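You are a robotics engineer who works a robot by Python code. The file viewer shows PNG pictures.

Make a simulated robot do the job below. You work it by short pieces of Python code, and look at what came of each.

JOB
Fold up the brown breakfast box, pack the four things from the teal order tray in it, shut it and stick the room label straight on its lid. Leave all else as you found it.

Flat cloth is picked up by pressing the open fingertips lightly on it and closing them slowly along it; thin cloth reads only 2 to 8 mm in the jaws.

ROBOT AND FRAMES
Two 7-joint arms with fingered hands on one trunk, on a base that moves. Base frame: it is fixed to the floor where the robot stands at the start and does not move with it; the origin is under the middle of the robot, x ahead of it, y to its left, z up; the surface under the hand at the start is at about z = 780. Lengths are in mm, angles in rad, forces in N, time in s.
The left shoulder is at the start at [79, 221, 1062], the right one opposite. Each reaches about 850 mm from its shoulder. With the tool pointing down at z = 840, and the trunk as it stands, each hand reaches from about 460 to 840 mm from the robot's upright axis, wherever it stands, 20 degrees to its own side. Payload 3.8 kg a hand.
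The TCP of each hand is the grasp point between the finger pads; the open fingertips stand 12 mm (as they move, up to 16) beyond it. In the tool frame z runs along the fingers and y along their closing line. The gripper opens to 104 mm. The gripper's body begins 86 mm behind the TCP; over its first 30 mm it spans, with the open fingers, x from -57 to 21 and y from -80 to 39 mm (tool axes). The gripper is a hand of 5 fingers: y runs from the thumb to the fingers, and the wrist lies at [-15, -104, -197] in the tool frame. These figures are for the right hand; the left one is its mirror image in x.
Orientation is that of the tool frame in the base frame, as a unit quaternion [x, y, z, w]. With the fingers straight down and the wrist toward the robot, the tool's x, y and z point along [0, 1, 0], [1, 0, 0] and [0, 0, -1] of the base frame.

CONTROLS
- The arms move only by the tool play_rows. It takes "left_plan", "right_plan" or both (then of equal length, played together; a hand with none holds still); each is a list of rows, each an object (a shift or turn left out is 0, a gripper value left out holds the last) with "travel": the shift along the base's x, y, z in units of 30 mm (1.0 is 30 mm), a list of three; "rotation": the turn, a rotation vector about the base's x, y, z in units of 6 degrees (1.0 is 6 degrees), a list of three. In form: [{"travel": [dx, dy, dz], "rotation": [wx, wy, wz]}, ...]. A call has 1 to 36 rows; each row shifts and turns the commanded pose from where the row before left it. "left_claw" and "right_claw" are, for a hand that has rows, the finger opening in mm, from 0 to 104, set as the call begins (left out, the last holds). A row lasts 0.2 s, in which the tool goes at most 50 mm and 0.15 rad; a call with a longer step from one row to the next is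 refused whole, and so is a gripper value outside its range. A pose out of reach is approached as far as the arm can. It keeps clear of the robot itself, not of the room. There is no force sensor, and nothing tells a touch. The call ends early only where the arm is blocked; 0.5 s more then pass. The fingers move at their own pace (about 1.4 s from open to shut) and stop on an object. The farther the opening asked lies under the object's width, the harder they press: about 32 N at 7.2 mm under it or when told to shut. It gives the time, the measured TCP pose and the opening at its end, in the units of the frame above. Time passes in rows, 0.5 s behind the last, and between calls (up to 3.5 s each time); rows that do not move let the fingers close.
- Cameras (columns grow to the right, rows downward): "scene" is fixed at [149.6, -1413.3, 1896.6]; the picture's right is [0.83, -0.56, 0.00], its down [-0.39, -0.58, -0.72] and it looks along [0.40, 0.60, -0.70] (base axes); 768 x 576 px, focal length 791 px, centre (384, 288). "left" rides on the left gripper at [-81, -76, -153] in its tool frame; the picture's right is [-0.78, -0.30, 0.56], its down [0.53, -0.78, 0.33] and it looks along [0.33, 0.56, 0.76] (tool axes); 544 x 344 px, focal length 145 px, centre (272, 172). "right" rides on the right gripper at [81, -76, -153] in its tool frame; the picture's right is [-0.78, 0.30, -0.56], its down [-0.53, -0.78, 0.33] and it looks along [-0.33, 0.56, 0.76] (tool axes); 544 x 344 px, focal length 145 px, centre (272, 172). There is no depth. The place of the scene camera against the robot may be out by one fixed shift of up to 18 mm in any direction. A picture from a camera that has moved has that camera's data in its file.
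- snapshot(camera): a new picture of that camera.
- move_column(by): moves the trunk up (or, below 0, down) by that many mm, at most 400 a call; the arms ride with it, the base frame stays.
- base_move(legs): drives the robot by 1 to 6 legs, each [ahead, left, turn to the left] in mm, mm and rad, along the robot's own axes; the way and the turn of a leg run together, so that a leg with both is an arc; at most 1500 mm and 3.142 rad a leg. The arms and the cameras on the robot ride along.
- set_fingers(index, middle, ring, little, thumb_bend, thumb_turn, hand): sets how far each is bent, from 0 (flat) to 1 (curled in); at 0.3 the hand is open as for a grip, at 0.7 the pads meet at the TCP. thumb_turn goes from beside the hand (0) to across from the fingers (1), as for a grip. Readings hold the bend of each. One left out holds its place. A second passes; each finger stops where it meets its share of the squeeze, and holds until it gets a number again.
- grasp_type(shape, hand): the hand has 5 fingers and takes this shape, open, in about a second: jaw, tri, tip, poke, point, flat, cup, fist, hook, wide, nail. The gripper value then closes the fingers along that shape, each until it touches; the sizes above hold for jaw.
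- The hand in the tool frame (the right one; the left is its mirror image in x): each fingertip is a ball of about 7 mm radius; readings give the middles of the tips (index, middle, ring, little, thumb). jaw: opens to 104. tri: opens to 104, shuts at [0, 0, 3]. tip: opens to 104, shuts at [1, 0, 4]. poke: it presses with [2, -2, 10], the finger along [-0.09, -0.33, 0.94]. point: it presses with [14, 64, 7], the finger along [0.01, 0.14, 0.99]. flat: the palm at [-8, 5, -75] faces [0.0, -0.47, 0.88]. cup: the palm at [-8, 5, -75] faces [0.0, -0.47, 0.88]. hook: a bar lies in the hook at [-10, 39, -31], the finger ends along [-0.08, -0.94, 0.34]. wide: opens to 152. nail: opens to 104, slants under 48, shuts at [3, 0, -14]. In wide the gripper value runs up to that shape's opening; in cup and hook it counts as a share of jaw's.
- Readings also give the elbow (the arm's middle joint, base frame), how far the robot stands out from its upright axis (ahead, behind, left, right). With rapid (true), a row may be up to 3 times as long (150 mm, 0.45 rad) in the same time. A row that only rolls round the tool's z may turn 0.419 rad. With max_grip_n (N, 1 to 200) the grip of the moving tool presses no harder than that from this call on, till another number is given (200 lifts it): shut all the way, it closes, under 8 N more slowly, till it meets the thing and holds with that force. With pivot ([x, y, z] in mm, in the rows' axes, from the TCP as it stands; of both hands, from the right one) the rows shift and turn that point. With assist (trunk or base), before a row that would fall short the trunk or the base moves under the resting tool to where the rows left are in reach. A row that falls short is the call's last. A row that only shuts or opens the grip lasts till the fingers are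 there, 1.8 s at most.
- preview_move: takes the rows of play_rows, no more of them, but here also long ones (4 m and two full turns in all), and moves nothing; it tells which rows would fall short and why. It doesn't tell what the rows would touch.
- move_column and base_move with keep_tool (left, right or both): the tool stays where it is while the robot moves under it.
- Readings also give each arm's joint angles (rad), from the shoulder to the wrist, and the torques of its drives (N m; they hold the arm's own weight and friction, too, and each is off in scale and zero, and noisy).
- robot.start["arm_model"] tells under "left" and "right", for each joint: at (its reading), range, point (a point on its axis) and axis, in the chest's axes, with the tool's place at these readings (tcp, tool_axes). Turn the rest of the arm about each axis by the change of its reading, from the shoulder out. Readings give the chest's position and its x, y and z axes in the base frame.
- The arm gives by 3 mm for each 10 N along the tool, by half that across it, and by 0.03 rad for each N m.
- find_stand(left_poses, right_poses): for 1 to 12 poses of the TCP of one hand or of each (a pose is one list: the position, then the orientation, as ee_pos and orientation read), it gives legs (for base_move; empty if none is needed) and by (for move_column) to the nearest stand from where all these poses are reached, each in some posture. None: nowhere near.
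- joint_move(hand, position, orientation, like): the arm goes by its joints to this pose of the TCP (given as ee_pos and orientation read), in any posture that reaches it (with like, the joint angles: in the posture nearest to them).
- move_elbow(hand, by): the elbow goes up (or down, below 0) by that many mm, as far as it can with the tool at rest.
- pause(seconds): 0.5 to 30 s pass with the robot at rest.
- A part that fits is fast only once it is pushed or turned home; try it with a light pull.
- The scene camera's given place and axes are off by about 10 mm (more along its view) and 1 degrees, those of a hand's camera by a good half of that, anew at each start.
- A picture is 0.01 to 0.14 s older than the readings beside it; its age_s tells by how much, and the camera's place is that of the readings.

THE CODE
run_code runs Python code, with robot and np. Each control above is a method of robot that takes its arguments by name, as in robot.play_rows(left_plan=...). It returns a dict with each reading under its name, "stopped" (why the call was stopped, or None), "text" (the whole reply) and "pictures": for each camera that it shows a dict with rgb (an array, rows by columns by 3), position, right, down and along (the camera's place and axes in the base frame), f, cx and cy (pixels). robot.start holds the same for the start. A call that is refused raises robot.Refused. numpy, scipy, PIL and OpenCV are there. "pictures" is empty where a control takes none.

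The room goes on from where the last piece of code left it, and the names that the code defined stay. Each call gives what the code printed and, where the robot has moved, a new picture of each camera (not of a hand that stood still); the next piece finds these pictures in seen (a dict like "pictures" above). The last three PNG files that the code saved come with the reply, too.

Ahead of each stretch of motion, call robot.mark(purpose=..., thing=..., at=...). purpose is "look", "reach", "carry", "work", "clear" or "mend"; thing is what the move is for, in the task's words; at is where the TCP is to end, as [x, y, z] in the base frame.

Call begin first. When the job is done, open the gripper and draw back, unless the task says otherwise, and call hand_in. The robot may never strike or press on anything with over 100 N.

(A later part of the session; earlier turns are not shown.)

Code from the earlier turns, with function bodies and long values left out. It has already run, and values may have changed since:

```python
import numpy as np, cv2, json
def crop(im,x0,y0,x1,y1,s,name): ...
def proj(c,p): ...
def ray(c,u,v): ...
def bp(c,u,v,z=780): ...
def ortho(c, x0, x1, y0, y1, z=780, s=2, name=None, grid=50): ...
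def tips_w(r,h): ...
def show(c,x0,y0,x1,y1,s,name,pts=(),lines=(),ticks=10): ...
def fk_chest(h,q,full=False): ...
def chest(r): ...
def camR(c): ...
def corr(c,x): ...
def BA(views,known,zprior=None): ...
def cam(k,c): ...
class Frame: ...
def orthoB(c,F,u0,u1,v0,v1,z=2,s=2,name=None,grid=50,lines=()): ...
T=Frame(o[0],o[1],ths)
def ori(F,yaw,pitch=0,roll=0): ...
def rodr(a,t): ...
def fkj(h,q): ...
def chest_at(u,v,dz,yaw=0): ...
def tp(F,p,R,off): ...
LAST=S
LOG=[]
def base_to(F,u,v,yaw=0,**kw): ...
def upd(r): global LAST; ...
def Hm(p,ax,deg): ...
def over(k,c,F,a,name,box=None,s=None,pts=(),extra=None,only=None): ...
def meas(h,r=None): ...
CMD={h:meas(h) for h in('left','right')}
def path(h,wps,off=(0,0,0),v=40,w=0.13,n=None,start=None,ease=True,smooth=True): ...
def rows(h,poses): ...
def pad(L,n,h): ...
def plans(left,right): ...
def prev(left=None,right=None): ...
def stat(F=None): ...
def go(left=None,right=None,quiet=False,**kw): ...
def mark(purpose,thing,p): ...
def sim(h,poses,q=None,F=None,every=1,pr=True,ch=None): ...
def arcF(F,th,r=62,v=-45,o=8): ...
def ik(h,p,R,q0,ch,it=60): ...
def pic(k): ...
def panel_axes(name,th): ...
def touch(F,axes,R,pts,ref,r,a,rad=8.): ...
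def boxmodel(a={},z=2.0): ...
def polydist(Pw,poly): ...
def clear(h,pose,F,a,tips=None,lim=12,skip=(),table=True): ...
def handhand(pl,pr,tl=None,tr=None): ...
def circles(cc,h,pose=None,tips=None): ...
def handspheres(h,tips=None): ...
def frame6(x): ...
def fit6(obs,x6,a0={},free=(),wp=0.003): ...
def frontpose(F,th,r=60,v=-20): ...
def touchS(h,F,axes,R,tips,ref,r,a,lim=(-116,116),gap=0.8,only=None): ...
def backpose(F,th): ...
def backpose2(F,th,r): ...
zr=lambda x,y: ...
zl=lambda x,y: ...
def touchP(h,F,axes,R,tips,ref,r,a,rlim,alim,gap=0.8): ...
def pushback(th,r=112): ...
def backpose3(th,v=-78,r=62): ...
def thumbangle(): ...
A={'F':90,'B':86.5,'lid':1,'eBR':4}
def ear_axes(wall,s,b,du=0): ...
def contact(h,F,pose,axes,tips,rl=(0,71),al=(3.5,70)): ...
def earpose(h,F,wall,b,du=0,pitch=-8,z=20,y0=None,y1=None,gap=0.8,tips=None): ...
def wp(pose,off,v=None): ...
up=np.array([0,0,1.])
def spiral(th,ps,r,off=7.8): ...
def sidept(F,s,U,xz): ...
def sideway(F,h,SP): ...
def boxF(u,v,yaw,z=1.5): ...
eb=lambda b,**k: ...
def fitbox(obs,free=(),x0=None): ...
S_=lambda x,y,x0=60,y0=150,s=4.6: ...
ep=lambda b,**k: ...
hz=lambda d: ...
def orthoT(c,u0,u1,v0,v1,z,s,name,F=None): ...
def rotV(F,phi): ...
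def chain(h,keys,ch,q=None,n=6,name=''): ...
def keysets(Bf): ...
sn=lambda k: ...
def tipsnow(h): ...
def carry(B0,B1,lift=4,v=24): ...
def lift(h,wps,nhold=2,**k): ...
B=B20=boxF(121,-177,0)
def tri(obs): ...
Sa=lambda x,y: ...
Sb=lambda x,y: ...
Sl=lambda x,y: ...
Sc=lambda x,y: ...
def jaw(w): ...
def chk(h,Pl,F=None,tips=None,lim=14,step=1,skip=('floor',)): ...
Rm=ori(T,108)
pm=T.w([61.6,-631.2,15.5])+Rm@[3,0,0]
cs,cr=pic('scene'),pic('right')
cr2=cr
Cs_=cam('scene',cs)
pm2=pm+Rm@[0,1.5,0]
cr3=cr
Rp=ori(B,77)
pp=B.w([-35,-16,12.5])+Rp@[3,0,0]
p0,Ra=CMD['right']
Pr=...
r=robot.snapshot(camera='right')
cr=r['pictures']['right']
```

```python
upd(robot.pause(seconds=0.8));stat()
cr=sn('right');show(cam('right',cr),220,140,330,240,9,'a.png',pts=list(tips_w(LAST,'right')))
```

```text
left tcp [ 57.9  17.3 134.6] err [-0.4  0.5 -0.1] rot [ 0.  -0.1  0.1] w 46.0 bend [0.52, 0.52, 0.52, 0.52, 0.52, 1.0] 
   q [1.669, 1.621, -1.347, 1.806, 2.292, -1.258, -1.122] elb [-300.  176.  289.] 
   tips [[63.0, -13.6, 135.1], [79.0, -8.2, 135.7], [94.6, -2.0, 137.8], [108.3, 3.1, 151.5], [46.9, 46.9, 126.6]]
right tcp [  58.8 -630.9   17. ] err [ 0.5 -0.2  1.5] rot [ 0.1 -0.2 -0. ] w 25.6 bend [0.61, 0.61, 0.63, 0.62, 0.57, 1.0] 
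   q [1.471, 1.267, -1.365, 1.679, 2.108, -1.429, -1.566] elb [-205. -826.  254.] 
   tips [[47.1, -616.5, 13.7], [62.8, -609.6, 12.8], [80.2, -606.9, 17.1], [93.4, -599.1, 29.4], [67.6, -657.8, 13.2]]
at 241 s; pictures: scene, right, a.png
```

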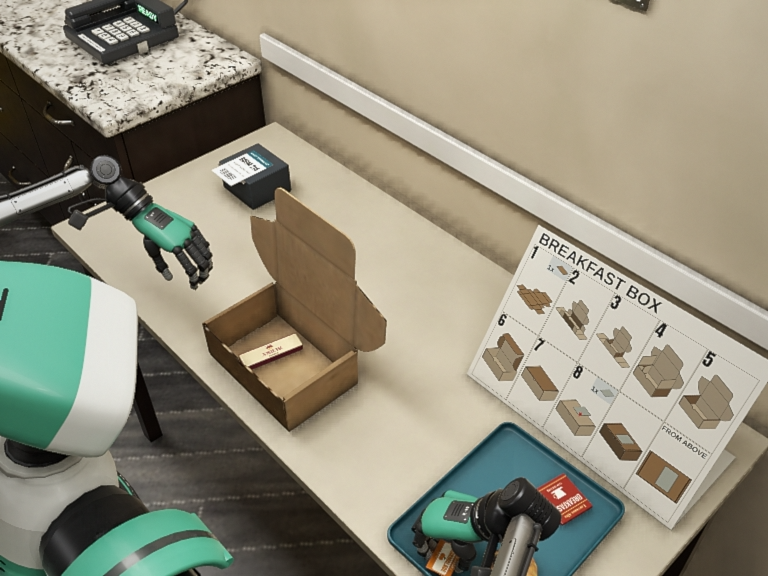

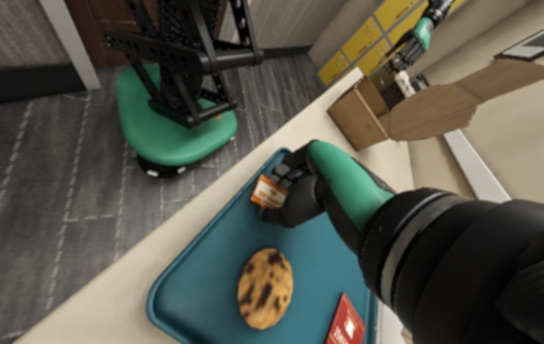

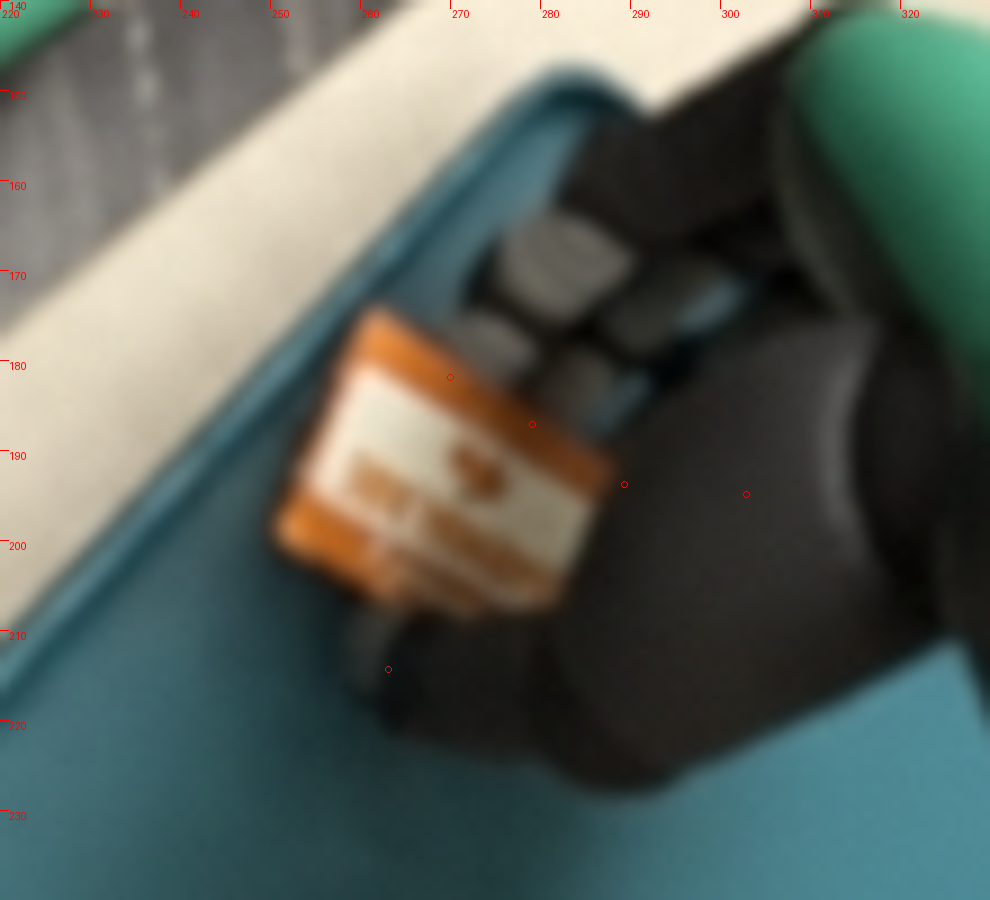

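```python
Rp=ori(B,77);pp=B.w([-35,-17,12.6])+Rp@[3,3,0]
p0,Ra=CMD['right']
Pr=path('right',[(p0+up*35,Ra,22),(T.w([62,-540,110]),ori(T,100)),(T.w([72,-330,128]),ori(T,86)),(pp+up*110+B.R@[-3,-14,0],Rp),(pp+up*70,Rp,30),(pp+up*12,Rp,25),(pp,Rp,8)],v=44)
mark('carry','marmalade into the box',pp)
go(right=Pr)
cs,cr=pic('scene'),pic('right')
over('right',cr,B,A,'b.png',box=(160,80,380,280),s=5,only=['floor','F'])
```

```text
left tcp [ 58.   17.1 134.8] err [-0.4  0.3  0.1] rot [ 0.  -0.1  0.1] w 46.0 bend [0.52, 0.52, 0.52, 0.52, 0.52, 1.0] 
   q [1.67, 1.623, -1.346, 1.808, 2.292, -1.26, -1.119] elb [-298.  177.  285.] 
   tips [[63.0, -13.8, 135.3], [79.1, -8.4, 135.9], [94.7, -2.2, 138.0], [108.4, 2.9, 151.7], [46.9, 46.7, 126.8]]
right tcp [  82.9 -189.9   16.1] err [-0.9  0.5  2. ] rot [-0.  -0.1 -0.1] w 26.5 bend [0.61, 0.61, 0.65, 0.65, 0.57, 1.0] 
   q [1.714, 0.264, -1.662, 1.6, 1.468, -0.812, 0.002] elb [ -27. -605.  252.] 
   tips [[81.4, -170.3, 12.1], [97.3, -173.8, 11.8], [113.4, -182.6, 16.4], [127.7, -183.8, 27.5], [78.4, -213.8, 12.8]]
at 245 s; pictures: scene, right, b.png
```

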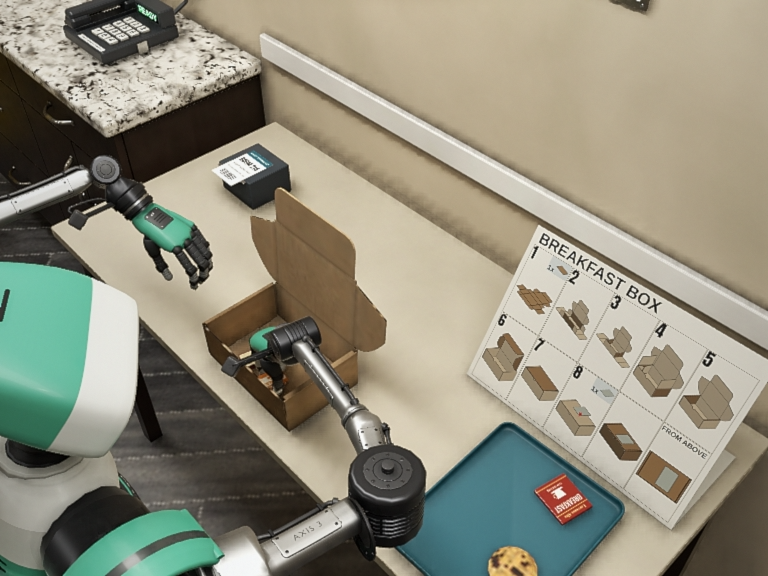

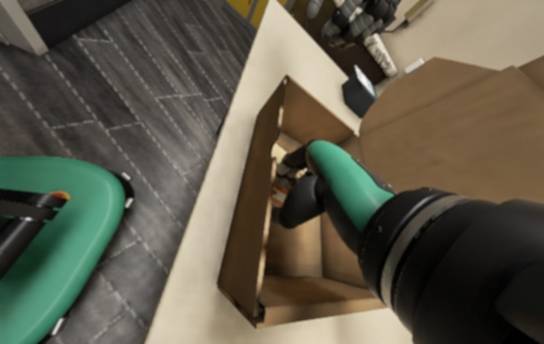

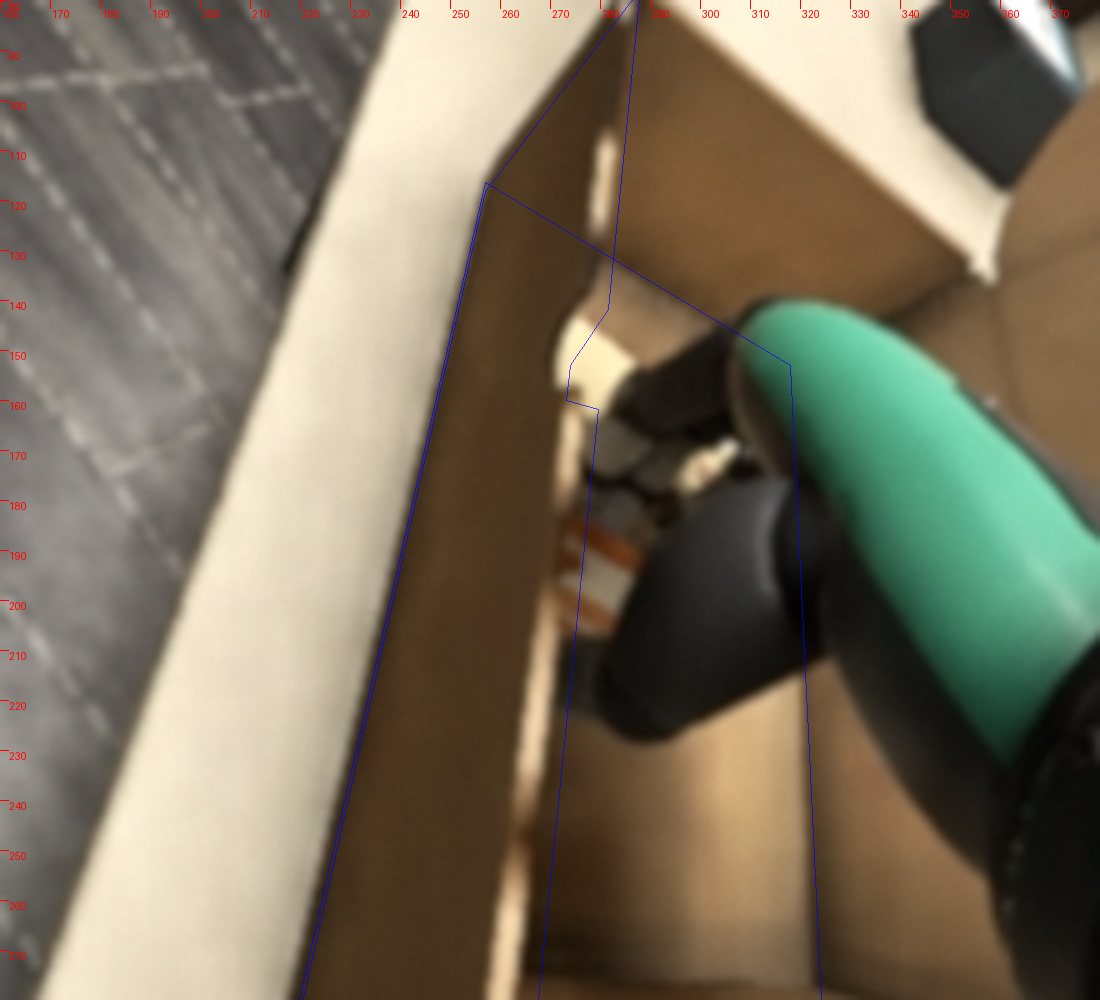

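```python
p0,Ra=CMD['right']
mark('clear','marmalade',p0+up*100)
go(right=[(p0+Ra@[0,-1,0],Ra),(p0+Ra@[0,-2.5,0],Ra),(p0+Ra@[0,-3,0],Ra)],right_claw=52)
print([ (k,LAST[k]) for k in LAST if 'stand' in k or 'chest' in k])
cs=pic('scene')
show(cam('scene',cs),520,460,630,540,11,'a.png')
show(cam('right',cr2),220,235,370,344,8,'b.png')
show(cam('right',cr3),220,235,380,344,8,'c.png')
```

```text
left tcp [ 58.2  17.  134.6] err [-0.2  0.1 -0.1] rot [ 0.  -0.1  0.1] w 46.0 bend [0.52, 0.52, 0.52, 0.52, 0.52, 1.0] 
   q [1.67, 1.623, -1.346, 1.808, 2.292, -1.26, -1.119] elb [-296.  177.  294.] 
   tips [[63.2, -13.9, 135.1], [79.3, -8.5, 135.7], [94.9, -2.3, 137.8], [108.6, 2.8, 151.5], [47.1, 46.6, 126.6]]
right tcp [  83.8 -194.3   14.7] err [ 0.7 -1.   0.6] rot [-0.  -0.2 -0.2] w 54.5 bend [0.49, 0.49, 0.53, 0.53, 0.53, 1.0] 
   q [1.714, 0.278, -1.663, 1.614, 1.464, -0.81, 0.002] elb [ -27. -608.  253.] 
   tips [[86.5, -159.7, 11.6], [102.2, -163.9, 11.8], [118.0, -171.9, 14.4], [131.9, -172.9, 26.9], [75.8, -231.6, 12.0]]
[('stands out', [542.0, 383.0, 570.0, 333.0]), ('chest position', [65.4, -780.5, 1073.1]), ('chest axes', [[0.9591, 0.1489, -0.2408], [-0.1534, 0.9882, 0.0], [0.238, 0.0369, 0.9706]])]
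at 246 s; pictures: scene, right, a.png, b.png, c.png
```

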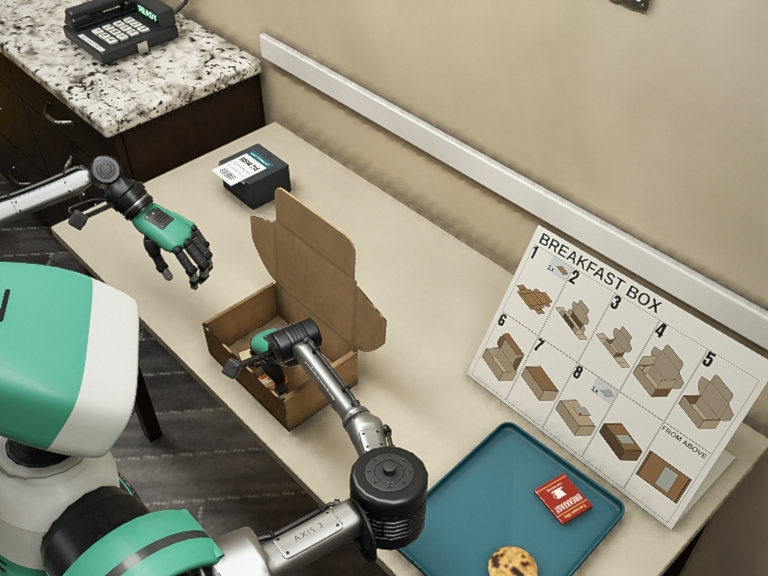

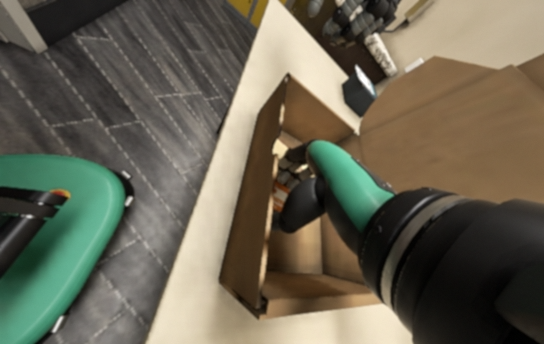

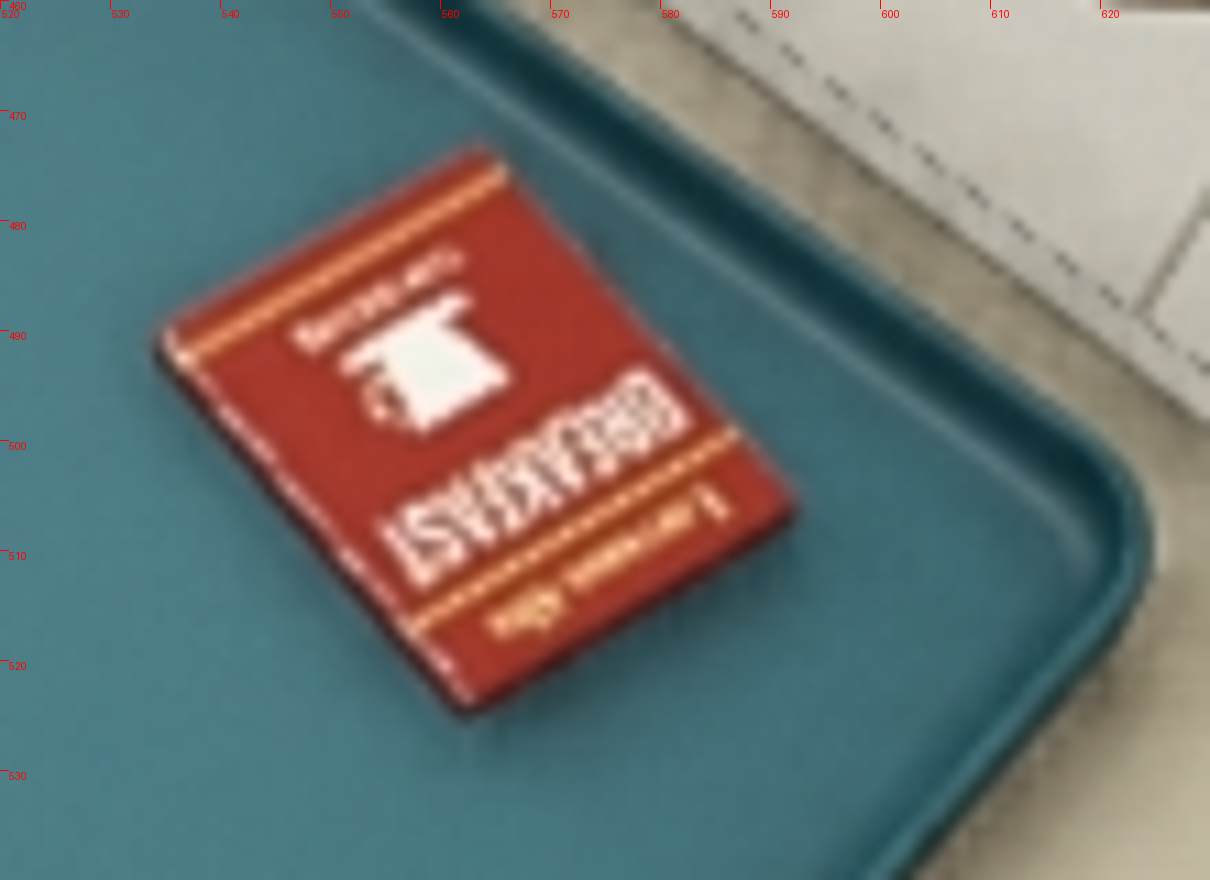

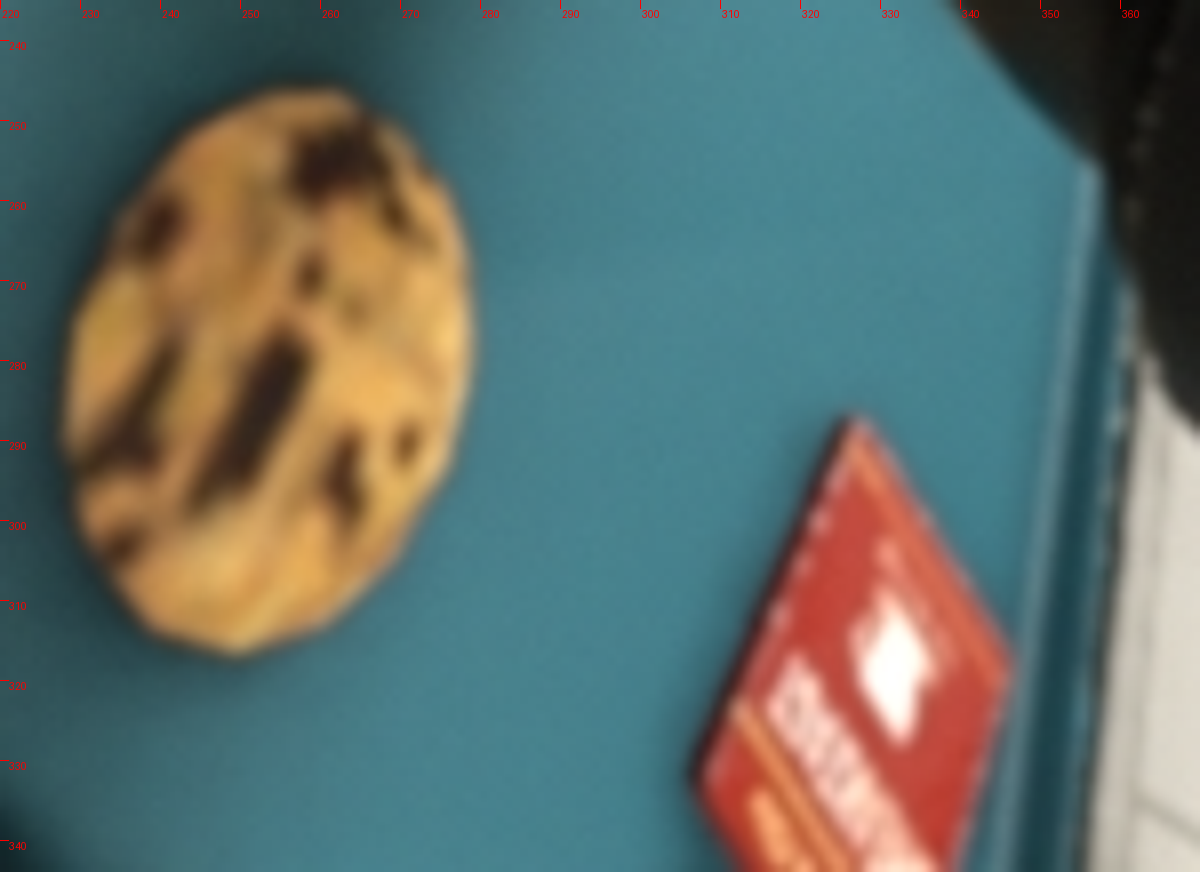

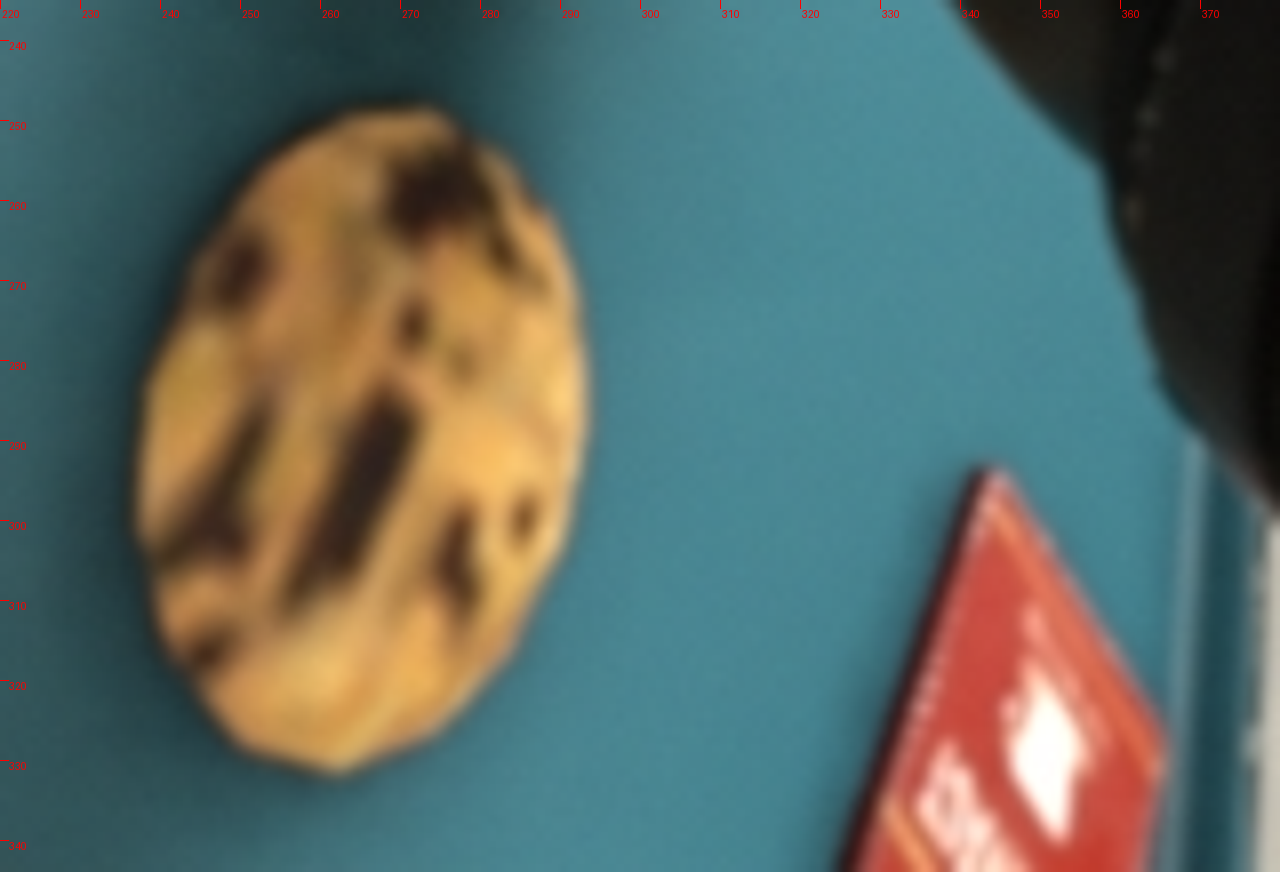

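```python
Cs2=cam('scene',cs);Cr2=cam('right',cr2);Cr3=cam('right',cr3)
St=lambda x,y:(520+x/11,460+y/11);Su=lambda x,y:(220+x/8,235+y/8)
for nm,o in dict(NL=[(Cs2,St(160,332)),(Cr2,Su(856,412)),(Cr3,Su(992,465))],FL=[(Cs2,St(484,142)),(Cr2,Su(1015,665)),(Cr3,Su(1170,738))],NR=[(Cs2,St(468,703)),(Cr2,Su(703,778))],
   chip=[(Cr2,Su(310,272)),(Cr3,Su(412,325))]).items():
    p,e=tri(o);print(nm,T.l(p).round(1),e,[T.l(bp(c,*q,790)).round(1)[:2].tolist() for c,q in o])
print('FR',T.l(bp(Cs2,*St(800,503),790)).round(1))
for t in(4,5,6):
    p=bp(Cr2,*Su(780,595),790);print(t,((proj(Cr2,p-up*t)-[220,235])*8).round(),end=' ')
    p=bp(Cs2,*St(468,703),790);print(((proj(Cs2,p-up*t)-[520,460])*11).round())
print('rim foot',[T.l(bp(Cs2,*St(*q),786)).round(1)[:2].tolist() for q in[(500,95),(1000,470)]],'rim top',[T.l(bp(Cs2,*St(*q),795)).round(1)[:2].tolist() for q in[(600,80),(1050,420)]])
p0,Ra=CMD['right']
Rt=ori(T,77,1);pt_=T.w([275,-692,17])+Rt@[3,0,0]
Pr=path('right',[(p0+up*30,Ra,25),(p0+up*100+B.R@[2,-10,0],Ra),(T.w([105,-380,128]),Ra),(T.w([230,-620,100]),ori(T,77)),(pt_+up*35,Rt,35),(pt_,Rt,12)],v=44)
r=robot.preview_move(**plans(None,Pr));print(r['text'][:1500])
```

```text
NL [ 259.1 -644.4   -1.6] [[-2.5, -1.3], [0.4, 2.1], [-0.8, 0.9]] [[253.5, -652.0], [243.0, -647.6], [244.1, -648.6]]
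FL [ 317.  -658.8    2.7] [[-1.9, -1.3], [0.3, 1.5], [-0.9, 1.1]] [[312.7, -664.5], [304.5, -660.4], [305.9, -660.0]]
NR [ 249.7 -712.4   -8.6] [[-0.6, -1.0], [-0.8, 1.1]] [[238.7, -718.5], [229.4, -713.2]]
chip [ 108.1 -704.1   26.8] [[-0.3, 0.7], [0.3, -0.8]] [[117.5, -700.1], [119.6, -701.0]]
FR [ 297.8 -731.5   10. ]
4 [763. 587.] [464. 718.]
5 [759. 585.] [462. 721.]
6 [755. 583.] [461. 725.]
rim foot [[323.4, -660.0], [325.2, -747.0]] rim top [[330.4, -671.1], [331.3, -749.1]]
right hand would fall short: row 19, 21 (row 19: the arm is stretched; short by 5.0 mm and 0.0 rad; the last pose is in reach with the trunk moved by -150.0 mm; with assist the robot looks for a place from which the rows are in reach)
right fingertips at the last pose, as now bent (base frame): [[735.0, -996.0, 793.0], [752.0, -998.0, 793.0], [768.0, -1003.0, 796.0], [782.0, -1003.0, 808.0], [736.0, -1072.0, 793.0]]
at 246 s; pictures: scene
```

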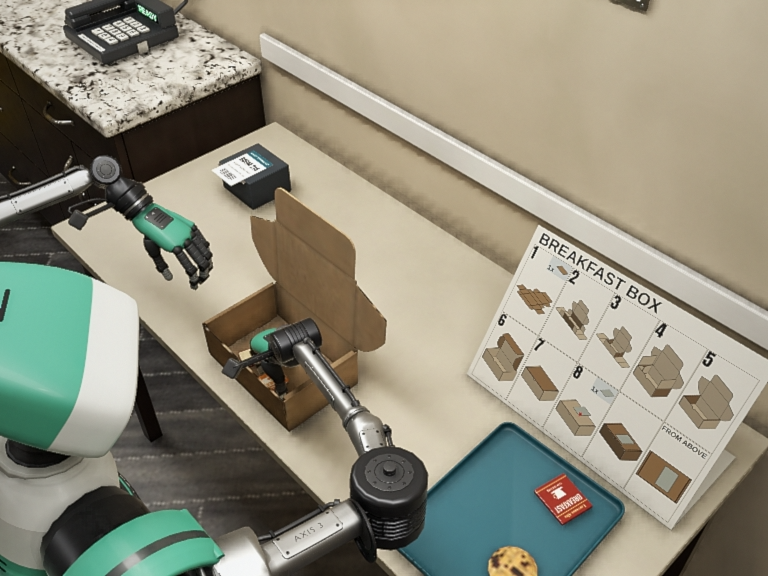

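```python
for roll in(0,-2,-3,-4,-6):
  for u in (268,275):
    Rt=ori(T,77,1,roll);pt_=T.w([u,-690,16])+Rt@[5,0,0]
    Pr=path('right',[(p0+up*30,Ra,25),(p0+up*100+B.R@[2,-10,0],Ra),(T.w([105,-380,128]),Ra),(T.w([220,-620,95]),ori(T,77,0,roll)),(pt_+up*30,Rt,35),(pt_,Rt,12)],v=44)
    r=robot.preview_move(**plans(None,Pr));print(roll,u,r['text'][:110].replace('\n',' '))
chk('right',Pr)
```

```text
0 268 every row is in reach right fingertips at the last pose, as now bent (base frame): [[726.0, -995.0, 792.0], [7
0 275 right hand would fall short: row 20 (row 20: the arm is stretched; short by 12.0 mm and 0.0 rad; the last pose
-2 268 every row is in reach right fingertips at the last pose, as now bent (base frame): [[726.0, -995.0, 792.0], [7
-2 275 every row is in reach right fingertips at the last pose, as now bent (base frame): [[732.0, -994.0, 792.0], [7
-3 268 every row is in reach right fingertips at the last pose, as now bent (base frame): [[726.0, -995.0, 792.0], [7
-3 275 every row is in reach right fingertips at the last pose, as now bent (base frame): [[733.0, -994.0, 792.0], [7
-4 268 every row is in reach right fingertips at the last pose, as now bent (base frame): [[726.0, -995.0, 792.0], [7
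-4 275 every row is in reach right fingertips at the last pose, as now bent (base frame): [[733.0, -994.0, 792.0], [7
-6 268 every row is in reach right fingertips at the last pose, as now bent (base frame): [[726.0, -995.0, 791.0], [7
-6 275 every row is in reach right fingertips at the last pose, as now bent (base frame): [[733.0, -994.0, 791.0], [7
0 [-38. -16.  21.] th/F:12
at 246 s; pictures: scene
```

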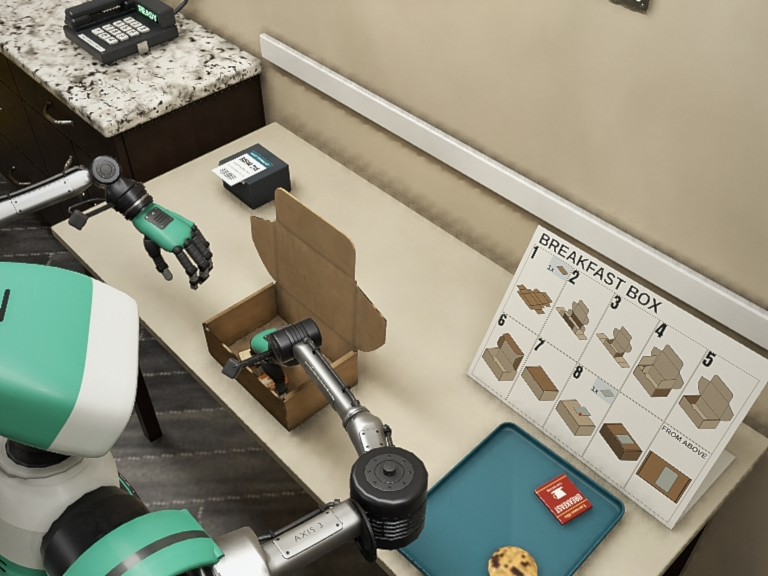

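```python
Rt=ori(T,77,1,-4);pt_=T.w([272,-690,16])+Rt@[4,0,0]
Pr=path('right',[(p0+up*32,Ra,25),(p0+up*100+B.R@[2,-10,0],Ra),(T.w([105,-380,128]),Ra),(T.w([220,-620,95]),ori(T,77,0,-4)),(pt_+up*28,Rt,35)],v=44)
mark('reach','tea sachet in the teal order tray',pt_)
go(right=Pr)
cs,cr=pic('scene'),pic('right')
def rect(F,u,v,yaw,a,b,z):
    c,s=np.cos(np.radians(yaw)),np.sin(np.radians(yaw));return F.w(np.array([[u+x*c-y*s,v+x*s+y*c,z] for x,y in[(-a/2,-b/2),(a/2,-b/2),(a/2,b/2),(-a/2,b/2),(-a/2,-b/2)]]))
show(cam('right',cr),190,120,350,270,7,'a.png',pts=list(tips_w(LAST,'right')),lines=[rect(T,272,-690,77,68.5,61,10)])
over('scene',cs,B,A,'b.png',box=(170,170,410,440),s=4,only=['floor'])
```

```text
left tcp [ 58.8  17.3 134.4] err [ 0.4  0.4 -0.3] rot [ 0.  -0.1  0.1] w 46.0 bend [0.52, 0.52, 0.52, 0.52, 0.52, 1.0] 
   q [1.669, 1.623, -1.347, 1.806, 2.292, -1.258, -1.121] elb [-299.  181.  291.] 
   tips [[63.8, -13.6, 134.9], [79.8, -8.2, 135.5], [95.4, -2.0, 137.6], [109.1, 3.1, 151.3], [47.7, 46.9, 126.4]]
right tcp [ 268.4 -689.6   42.2] err [ 0.3 -0.5 -1.5] rot [0.1 0.1 0.2] w 51.3 bend [0.5, 0.5, 0.5, 0.5, 0.5, 1.0] 
   q [1.649, 0.703, -1.325, 0.595, 2.049, -1.435, -1.55] elb [ -77. -726.  253.] 
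   tips [[270.3, -656.0, 38.4], [286.6, -659.8, 38.9], [303.6, -662.6, 44.6], [316.1, -664.7, 58.2], [261.7, -722.5, 38.7]]
at 250 s; pictures: scene, right, a.png, b.png
```

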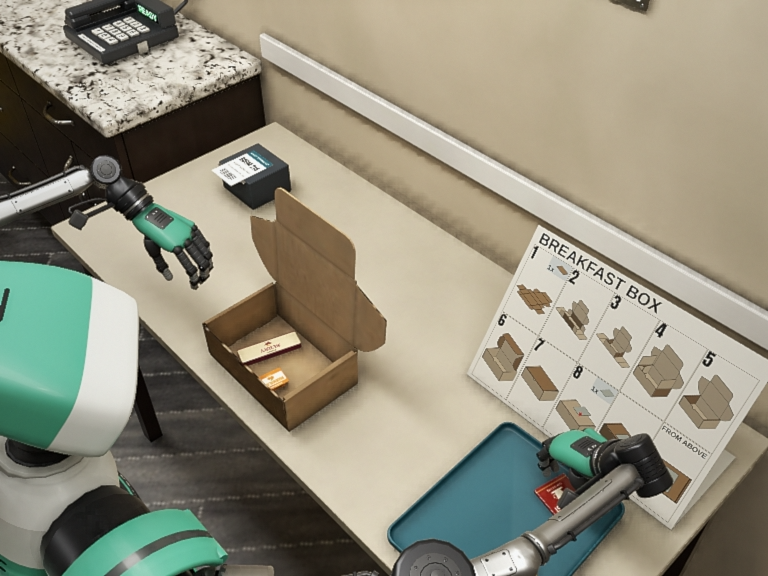

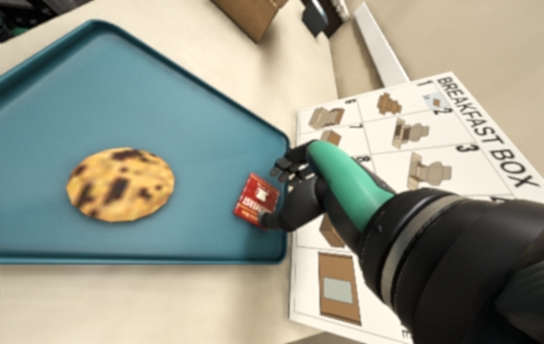

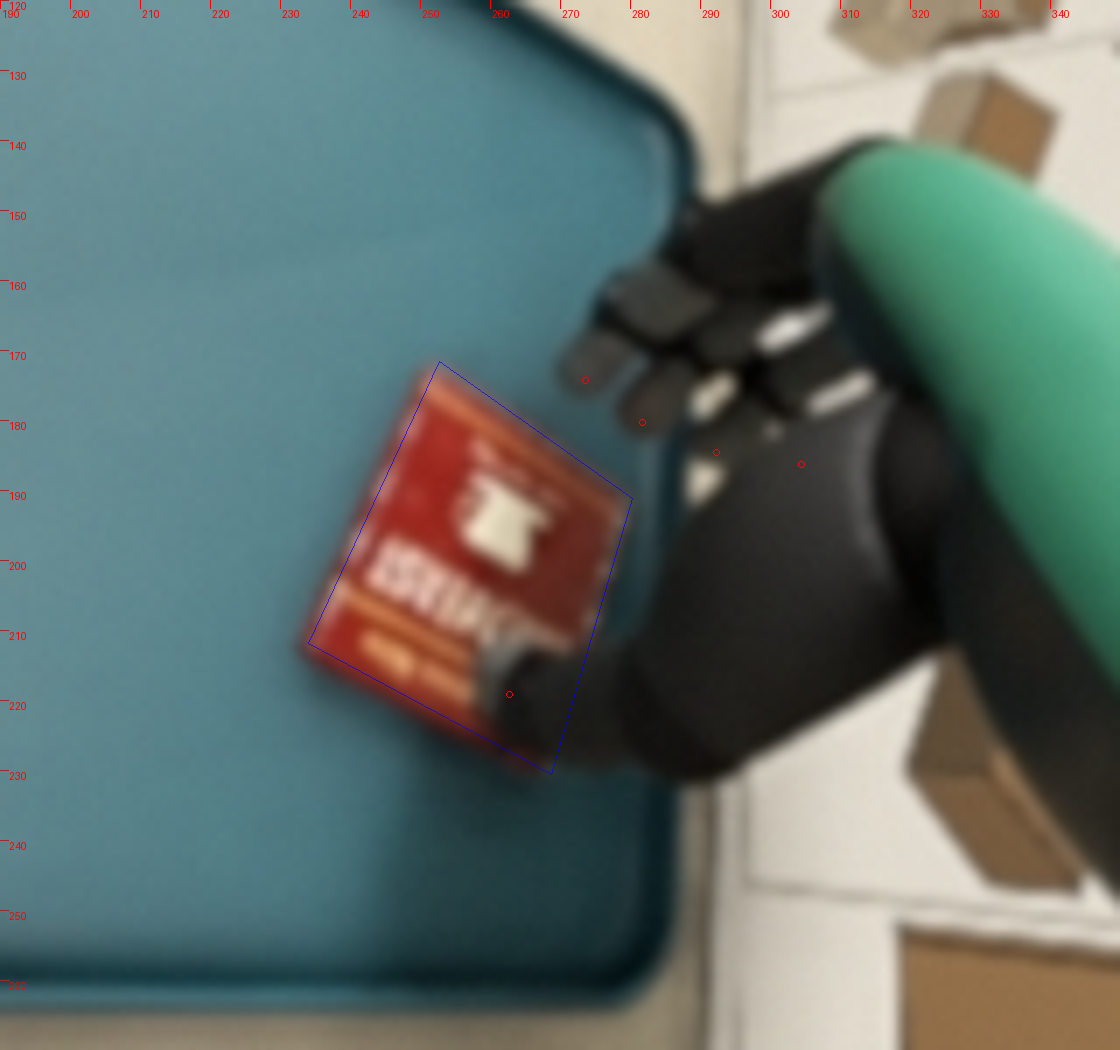

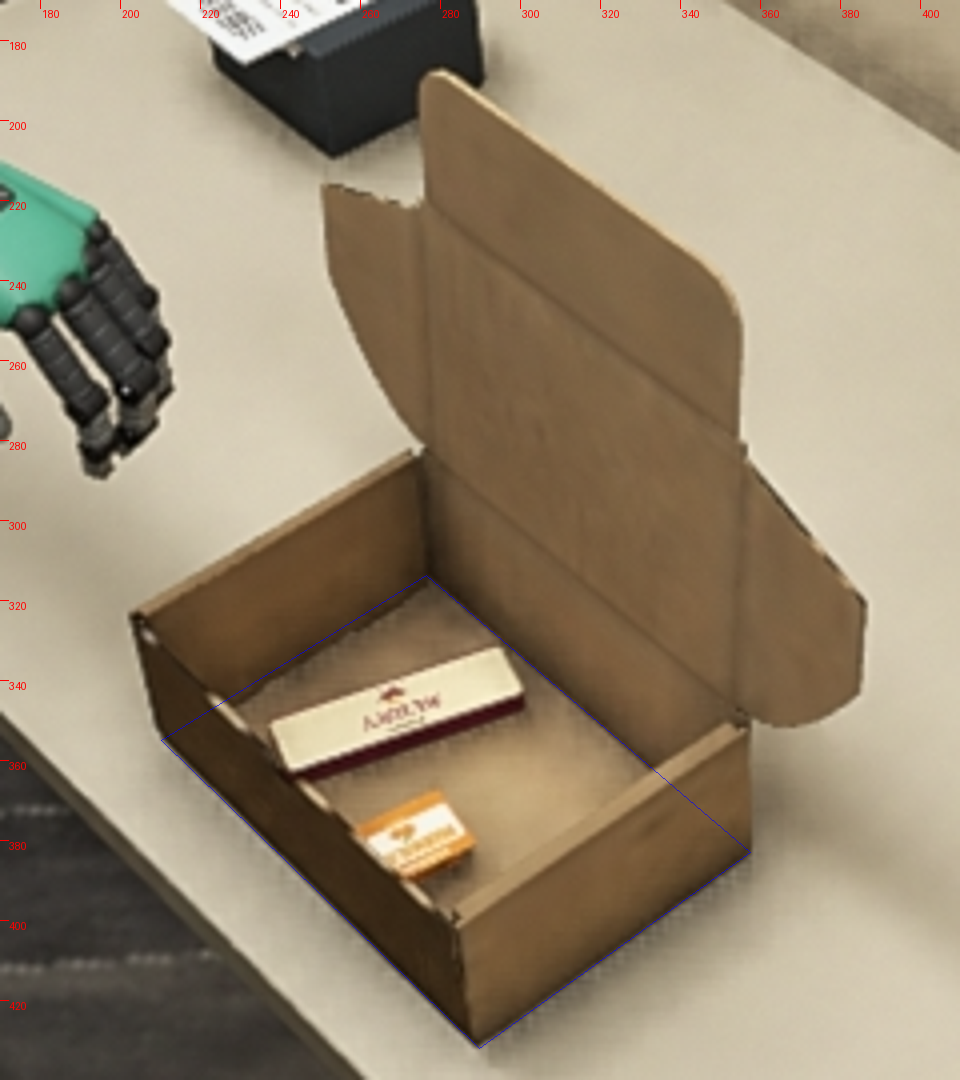

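```python
cr4=cr;cs4=cs
pt2=T.w([271,-691,15.6])+Rt@[4,0,0]
go(right=path('right',[(pt2+up*20,Rt,5),(pt2+up*6,Rt,10),(pt2,Rt,4)]),right_claw=82)
cr=pic('right');show(cam('right',cr),210,130,340,260,8,'a.png',pts=list(tips_w(LAST,'right')),lines=[rect(T,271,-691,77,68.5,61,10)])
print(LAST['right_torques'] if 'right_torques' in LAST else [k for k in LAST])
```

```text
left tcp [ 58.1  17.2 134.8] err [-0.2  0.3  0.1] rot [ 0.  -0.1  0.1] w 46.0 bend [0.52, 0.52, 0.52, 0.52, 0.52, 1.0] 
   q [1.669, 1.623, -1.347, 1.806, 2.292, -1.258, -1.121] elb [-299.  181.  291.] 
   tips [[63.2, -13.7, 135.3], [79.2, -8.3, 135.9], [94.8, -2.1, 138.0], [108.5, 3.0, 151.7], [47.1, 46.8, 126.8]]
right tcp [ 265.8 -691.1   15.8] err [-1.3 -1.   0.5] rot [-0.2 -0.1  0.1] w 82.4 bend [0.39, 0.39, 0.39, 0.38, 0.38, 0.98] 
   q [1.6, 0.686, -1.311, 0.56, 2.042, -1.407, -1.59] elb [ -76. -720.  240.] 
   tips [[271.2, -643.0, 11.4], [287.5, -647.1, 13.2], [302.2, -650.3, 18.3], [317.4, -652.6, 34.0], [255.6, -739.4, 12.0]]
['stopped', 'text', 'time_s', 'left_ee_pos', 'left_orientation', 'left_gripper_width', 'left_shape', 'left_bend', 'left_fingertips', 'left_joint angles', 'left_joint torques', 'left_elbow', 'right_ee_pos', 'right_orientation', 'right_gripper_width', 'right_shape', 'right_bend', 'right_fingertips', 'right_joint angles', 'right_joint torques', 'right_elbow', "right joints allow a turn about the tool's z of", 'trunk travel left (down, up)', 'robot x, y, heading', 'stands out', 'chest position', 'chest axes', 'pictures']
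at 252 s; pictures: scene, right, a.png
```

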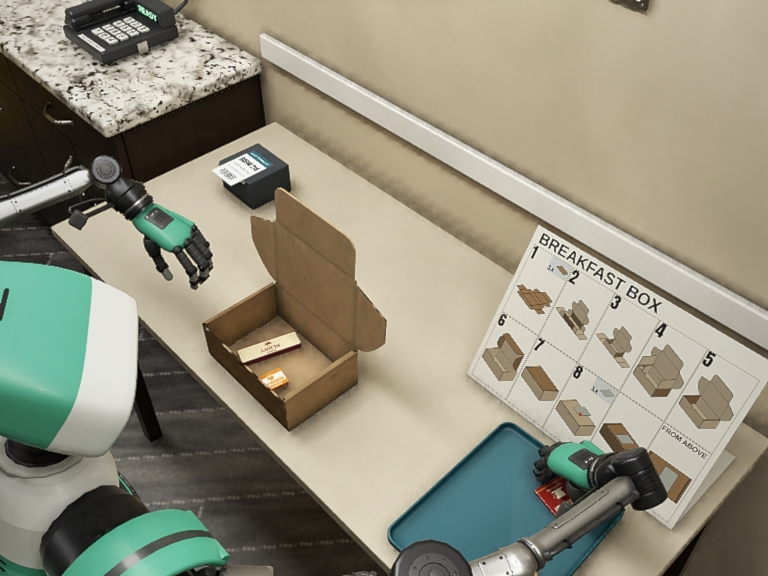

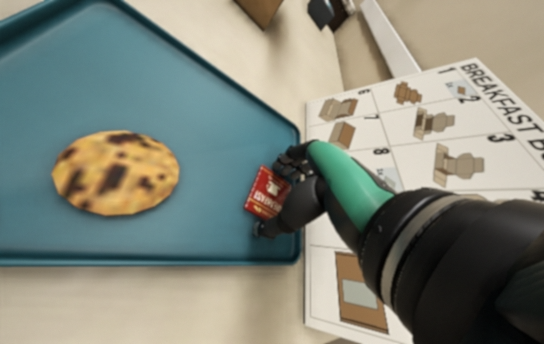

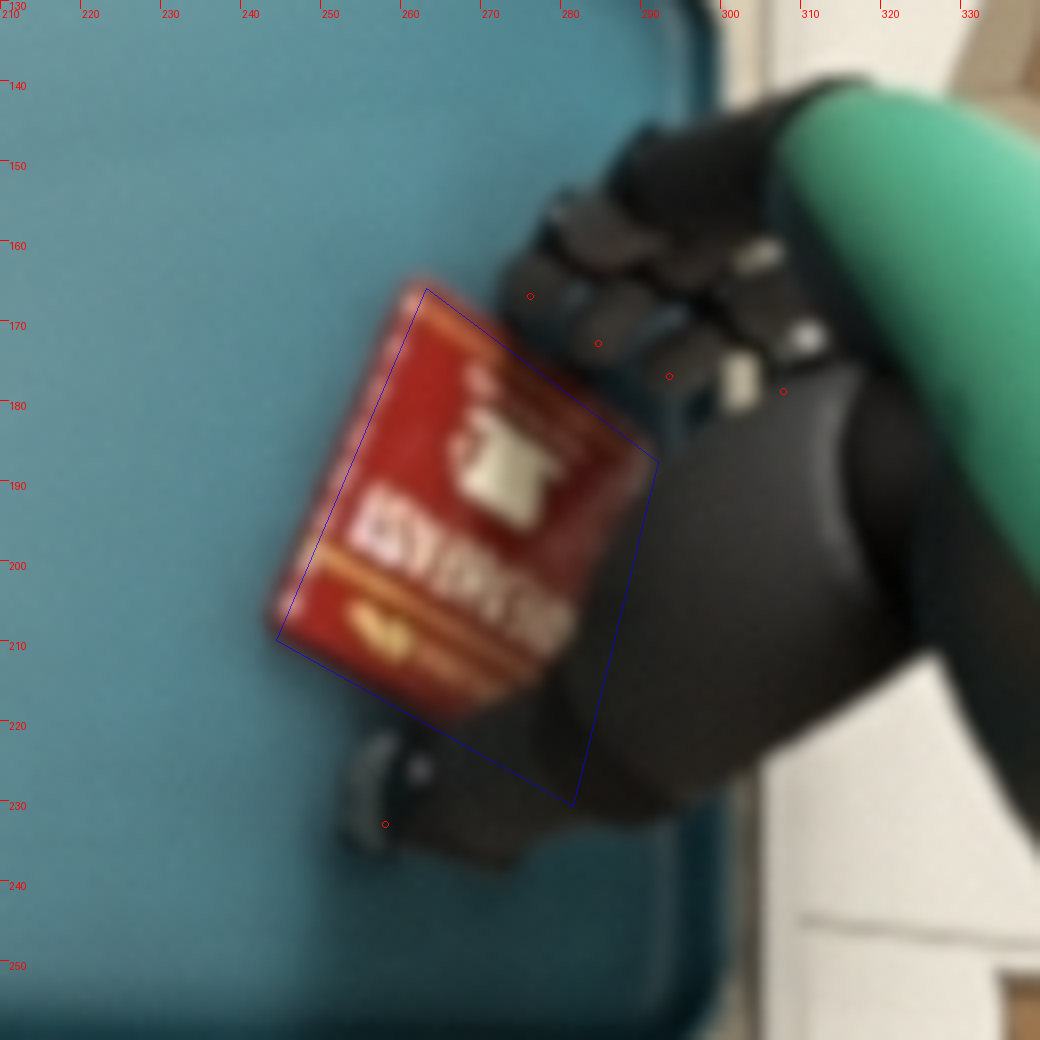

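```python
for r in LOG[-12:]: print(r['time_s'],T.l(r['right_ee_pos']).round(1),r['right_joint torques'],r['right_gripper_width'])
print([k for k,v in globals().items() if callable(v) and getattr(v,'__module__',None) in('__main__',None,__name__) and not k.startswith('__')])
```

```text
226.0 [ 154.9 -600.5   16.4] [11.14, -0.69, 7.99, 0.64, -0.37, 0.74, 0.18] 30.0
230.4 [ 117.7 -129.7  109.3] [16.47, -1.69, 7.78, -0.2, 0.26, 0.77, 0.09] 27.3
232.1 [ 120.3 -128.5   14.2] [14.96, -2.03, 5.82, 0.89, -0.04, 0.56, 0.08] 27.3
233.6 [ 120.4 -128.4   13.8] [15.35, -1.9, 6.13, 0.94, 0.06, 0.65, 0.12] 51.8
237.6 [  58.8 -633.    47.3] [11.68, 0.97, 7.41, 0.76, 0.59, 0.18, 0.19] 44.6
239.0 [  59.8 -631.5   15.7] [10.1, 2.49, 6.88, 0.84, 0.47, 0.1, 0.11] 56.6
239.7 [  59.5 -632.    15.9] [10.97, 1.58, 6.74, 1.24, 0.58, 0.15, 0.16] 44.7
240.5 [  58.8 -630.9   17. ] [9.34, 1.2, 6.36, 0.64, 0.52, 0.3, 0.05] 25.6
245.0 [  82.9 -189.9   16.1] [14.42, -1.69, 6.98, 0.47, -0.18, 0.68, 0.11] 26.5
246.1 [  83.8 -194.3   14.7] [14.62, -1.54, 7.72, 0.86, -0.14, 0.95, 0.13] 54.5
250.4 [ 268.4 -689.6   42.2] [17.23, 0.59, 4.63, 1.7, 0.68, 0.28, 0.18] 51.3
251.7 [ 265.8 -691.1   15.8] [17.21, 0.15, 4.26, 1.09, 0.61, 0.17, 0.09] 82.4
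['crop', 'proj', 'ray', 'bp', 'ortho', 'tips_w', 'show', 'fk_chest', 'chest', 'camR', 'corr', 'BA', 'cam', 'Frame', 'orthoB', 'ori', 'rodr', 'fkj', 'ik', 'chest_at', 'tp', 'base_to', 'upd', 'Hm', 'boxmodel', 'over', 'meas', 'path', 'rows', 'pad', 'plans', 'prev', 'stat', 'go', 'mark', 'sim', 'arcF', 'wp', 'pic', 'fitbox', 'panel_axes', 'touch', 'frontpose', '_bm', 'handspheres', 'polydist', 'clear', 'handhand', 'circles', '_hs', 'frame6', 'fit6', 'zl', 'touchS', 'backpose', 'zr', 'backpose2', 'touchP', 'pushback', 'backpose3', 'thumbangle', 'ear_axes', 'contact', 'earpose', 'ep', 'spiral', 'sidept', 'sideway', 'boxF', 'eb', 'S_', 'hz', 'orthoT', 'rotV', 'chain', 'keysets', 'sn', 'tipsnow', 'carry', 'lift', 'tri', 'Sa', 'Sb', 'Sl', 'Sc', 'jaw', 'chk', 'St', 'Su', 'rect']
at 252 s; pictures: none, as the robot has not moved
```

```python
p0,Ra=CMD['right']
go(right=[(p0-up*1.3+T.R@[0.5,0.5,0],Ra),(p0-up*2.5+T.R@[1,1,0],Ra)],quiet=True)
print(T.l(meas('right')[0]).round(1),T.l(CMD['right'][0]).round(1),LAST['right_joint torques'],T.l(tips_w(LAST,'right')).round(1).tolist())
```

```text
[ 268.  -689.5   14.9] [ 268.1 -689.1   12.8] [14.54, -0.02, 3.49, 1.51, 0.44, 0.38, 0.05] [[273.4, -641.5, 10.4], [289.7, -645.5, 12.2], [304.4, -648.7, 17.3], [319.6, -650.9, 33.0], [256.1, -738.6, 11.0]]
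at 252 s; pictures: scene
```

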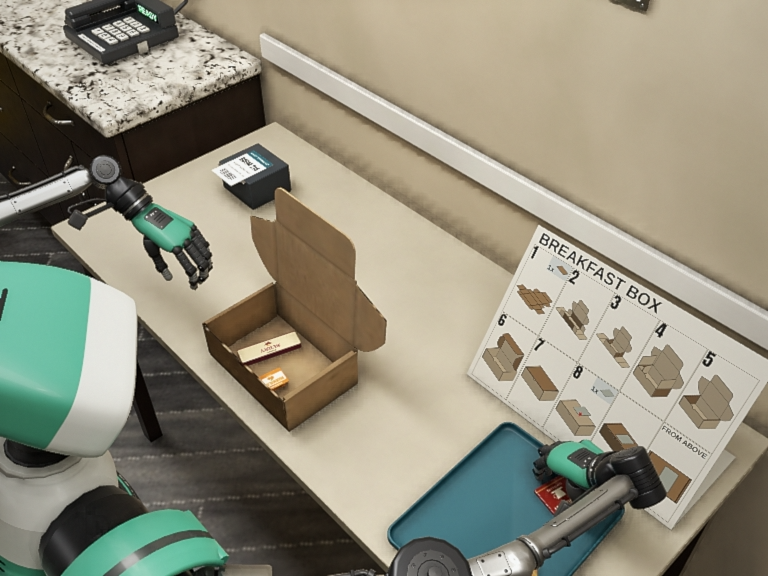

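```python
go(right=[CMD['right']]*6,right_claw=0,max_grip_n=10)
print(LAST['right_joint torques'])
cr=pic('right');show(cam('right',cr),210,130,340,260,8,'a.png',pts=list(tips_w(LAST,'right')),lines=[rect(T,271,-691,77,68.5,61,10)])
```

```text
left tcp [ 58.1  17.6 134.2] err [-0.3  0.8 -0.5] rot [-0.1 -0.1  0.1] w 46.0 bend [0.52, 0.52, 0.52, 0.52, 0.52, 1.0] 
   q [1.669, 1.623, -1.347, 1.806, 2.292, -1.258, -1.121] elb [-301.  179.  291.] 
   tips [[63.1, -13.3, 134.8], [79.2, -7.9, 135.3], [94.8, -1.7, 137.4], [108.5, 3.4, 151.1], [47.0, 47.2, 126.1]]
right tcp [ 267.4 -690.7   16.1] err [-0.7 -1.6  3.3] rot [-0.3 -0.   0. ] w 64.9 bend [0.46, 0.46, 0.5, 0.5, 0.44, 1.0] 
   q [1.604, 0.677, -1.311, 0.552, 2.037, -1.407, -1.592] elb [ -75. -722.  242.] 
   tips [[270.6, -652.1, 12.4], [287.5, -656.2, 13.1], [301.2, -664.9, 18.4], [315.0, -665.7, 32.1], [257.7, -732.6, 12.4]]
[13.2, 0.19, 3.09, 1.25, 0.37, 0.26, 0.07]
at 254 s; pictures: scene, right, a.png
```

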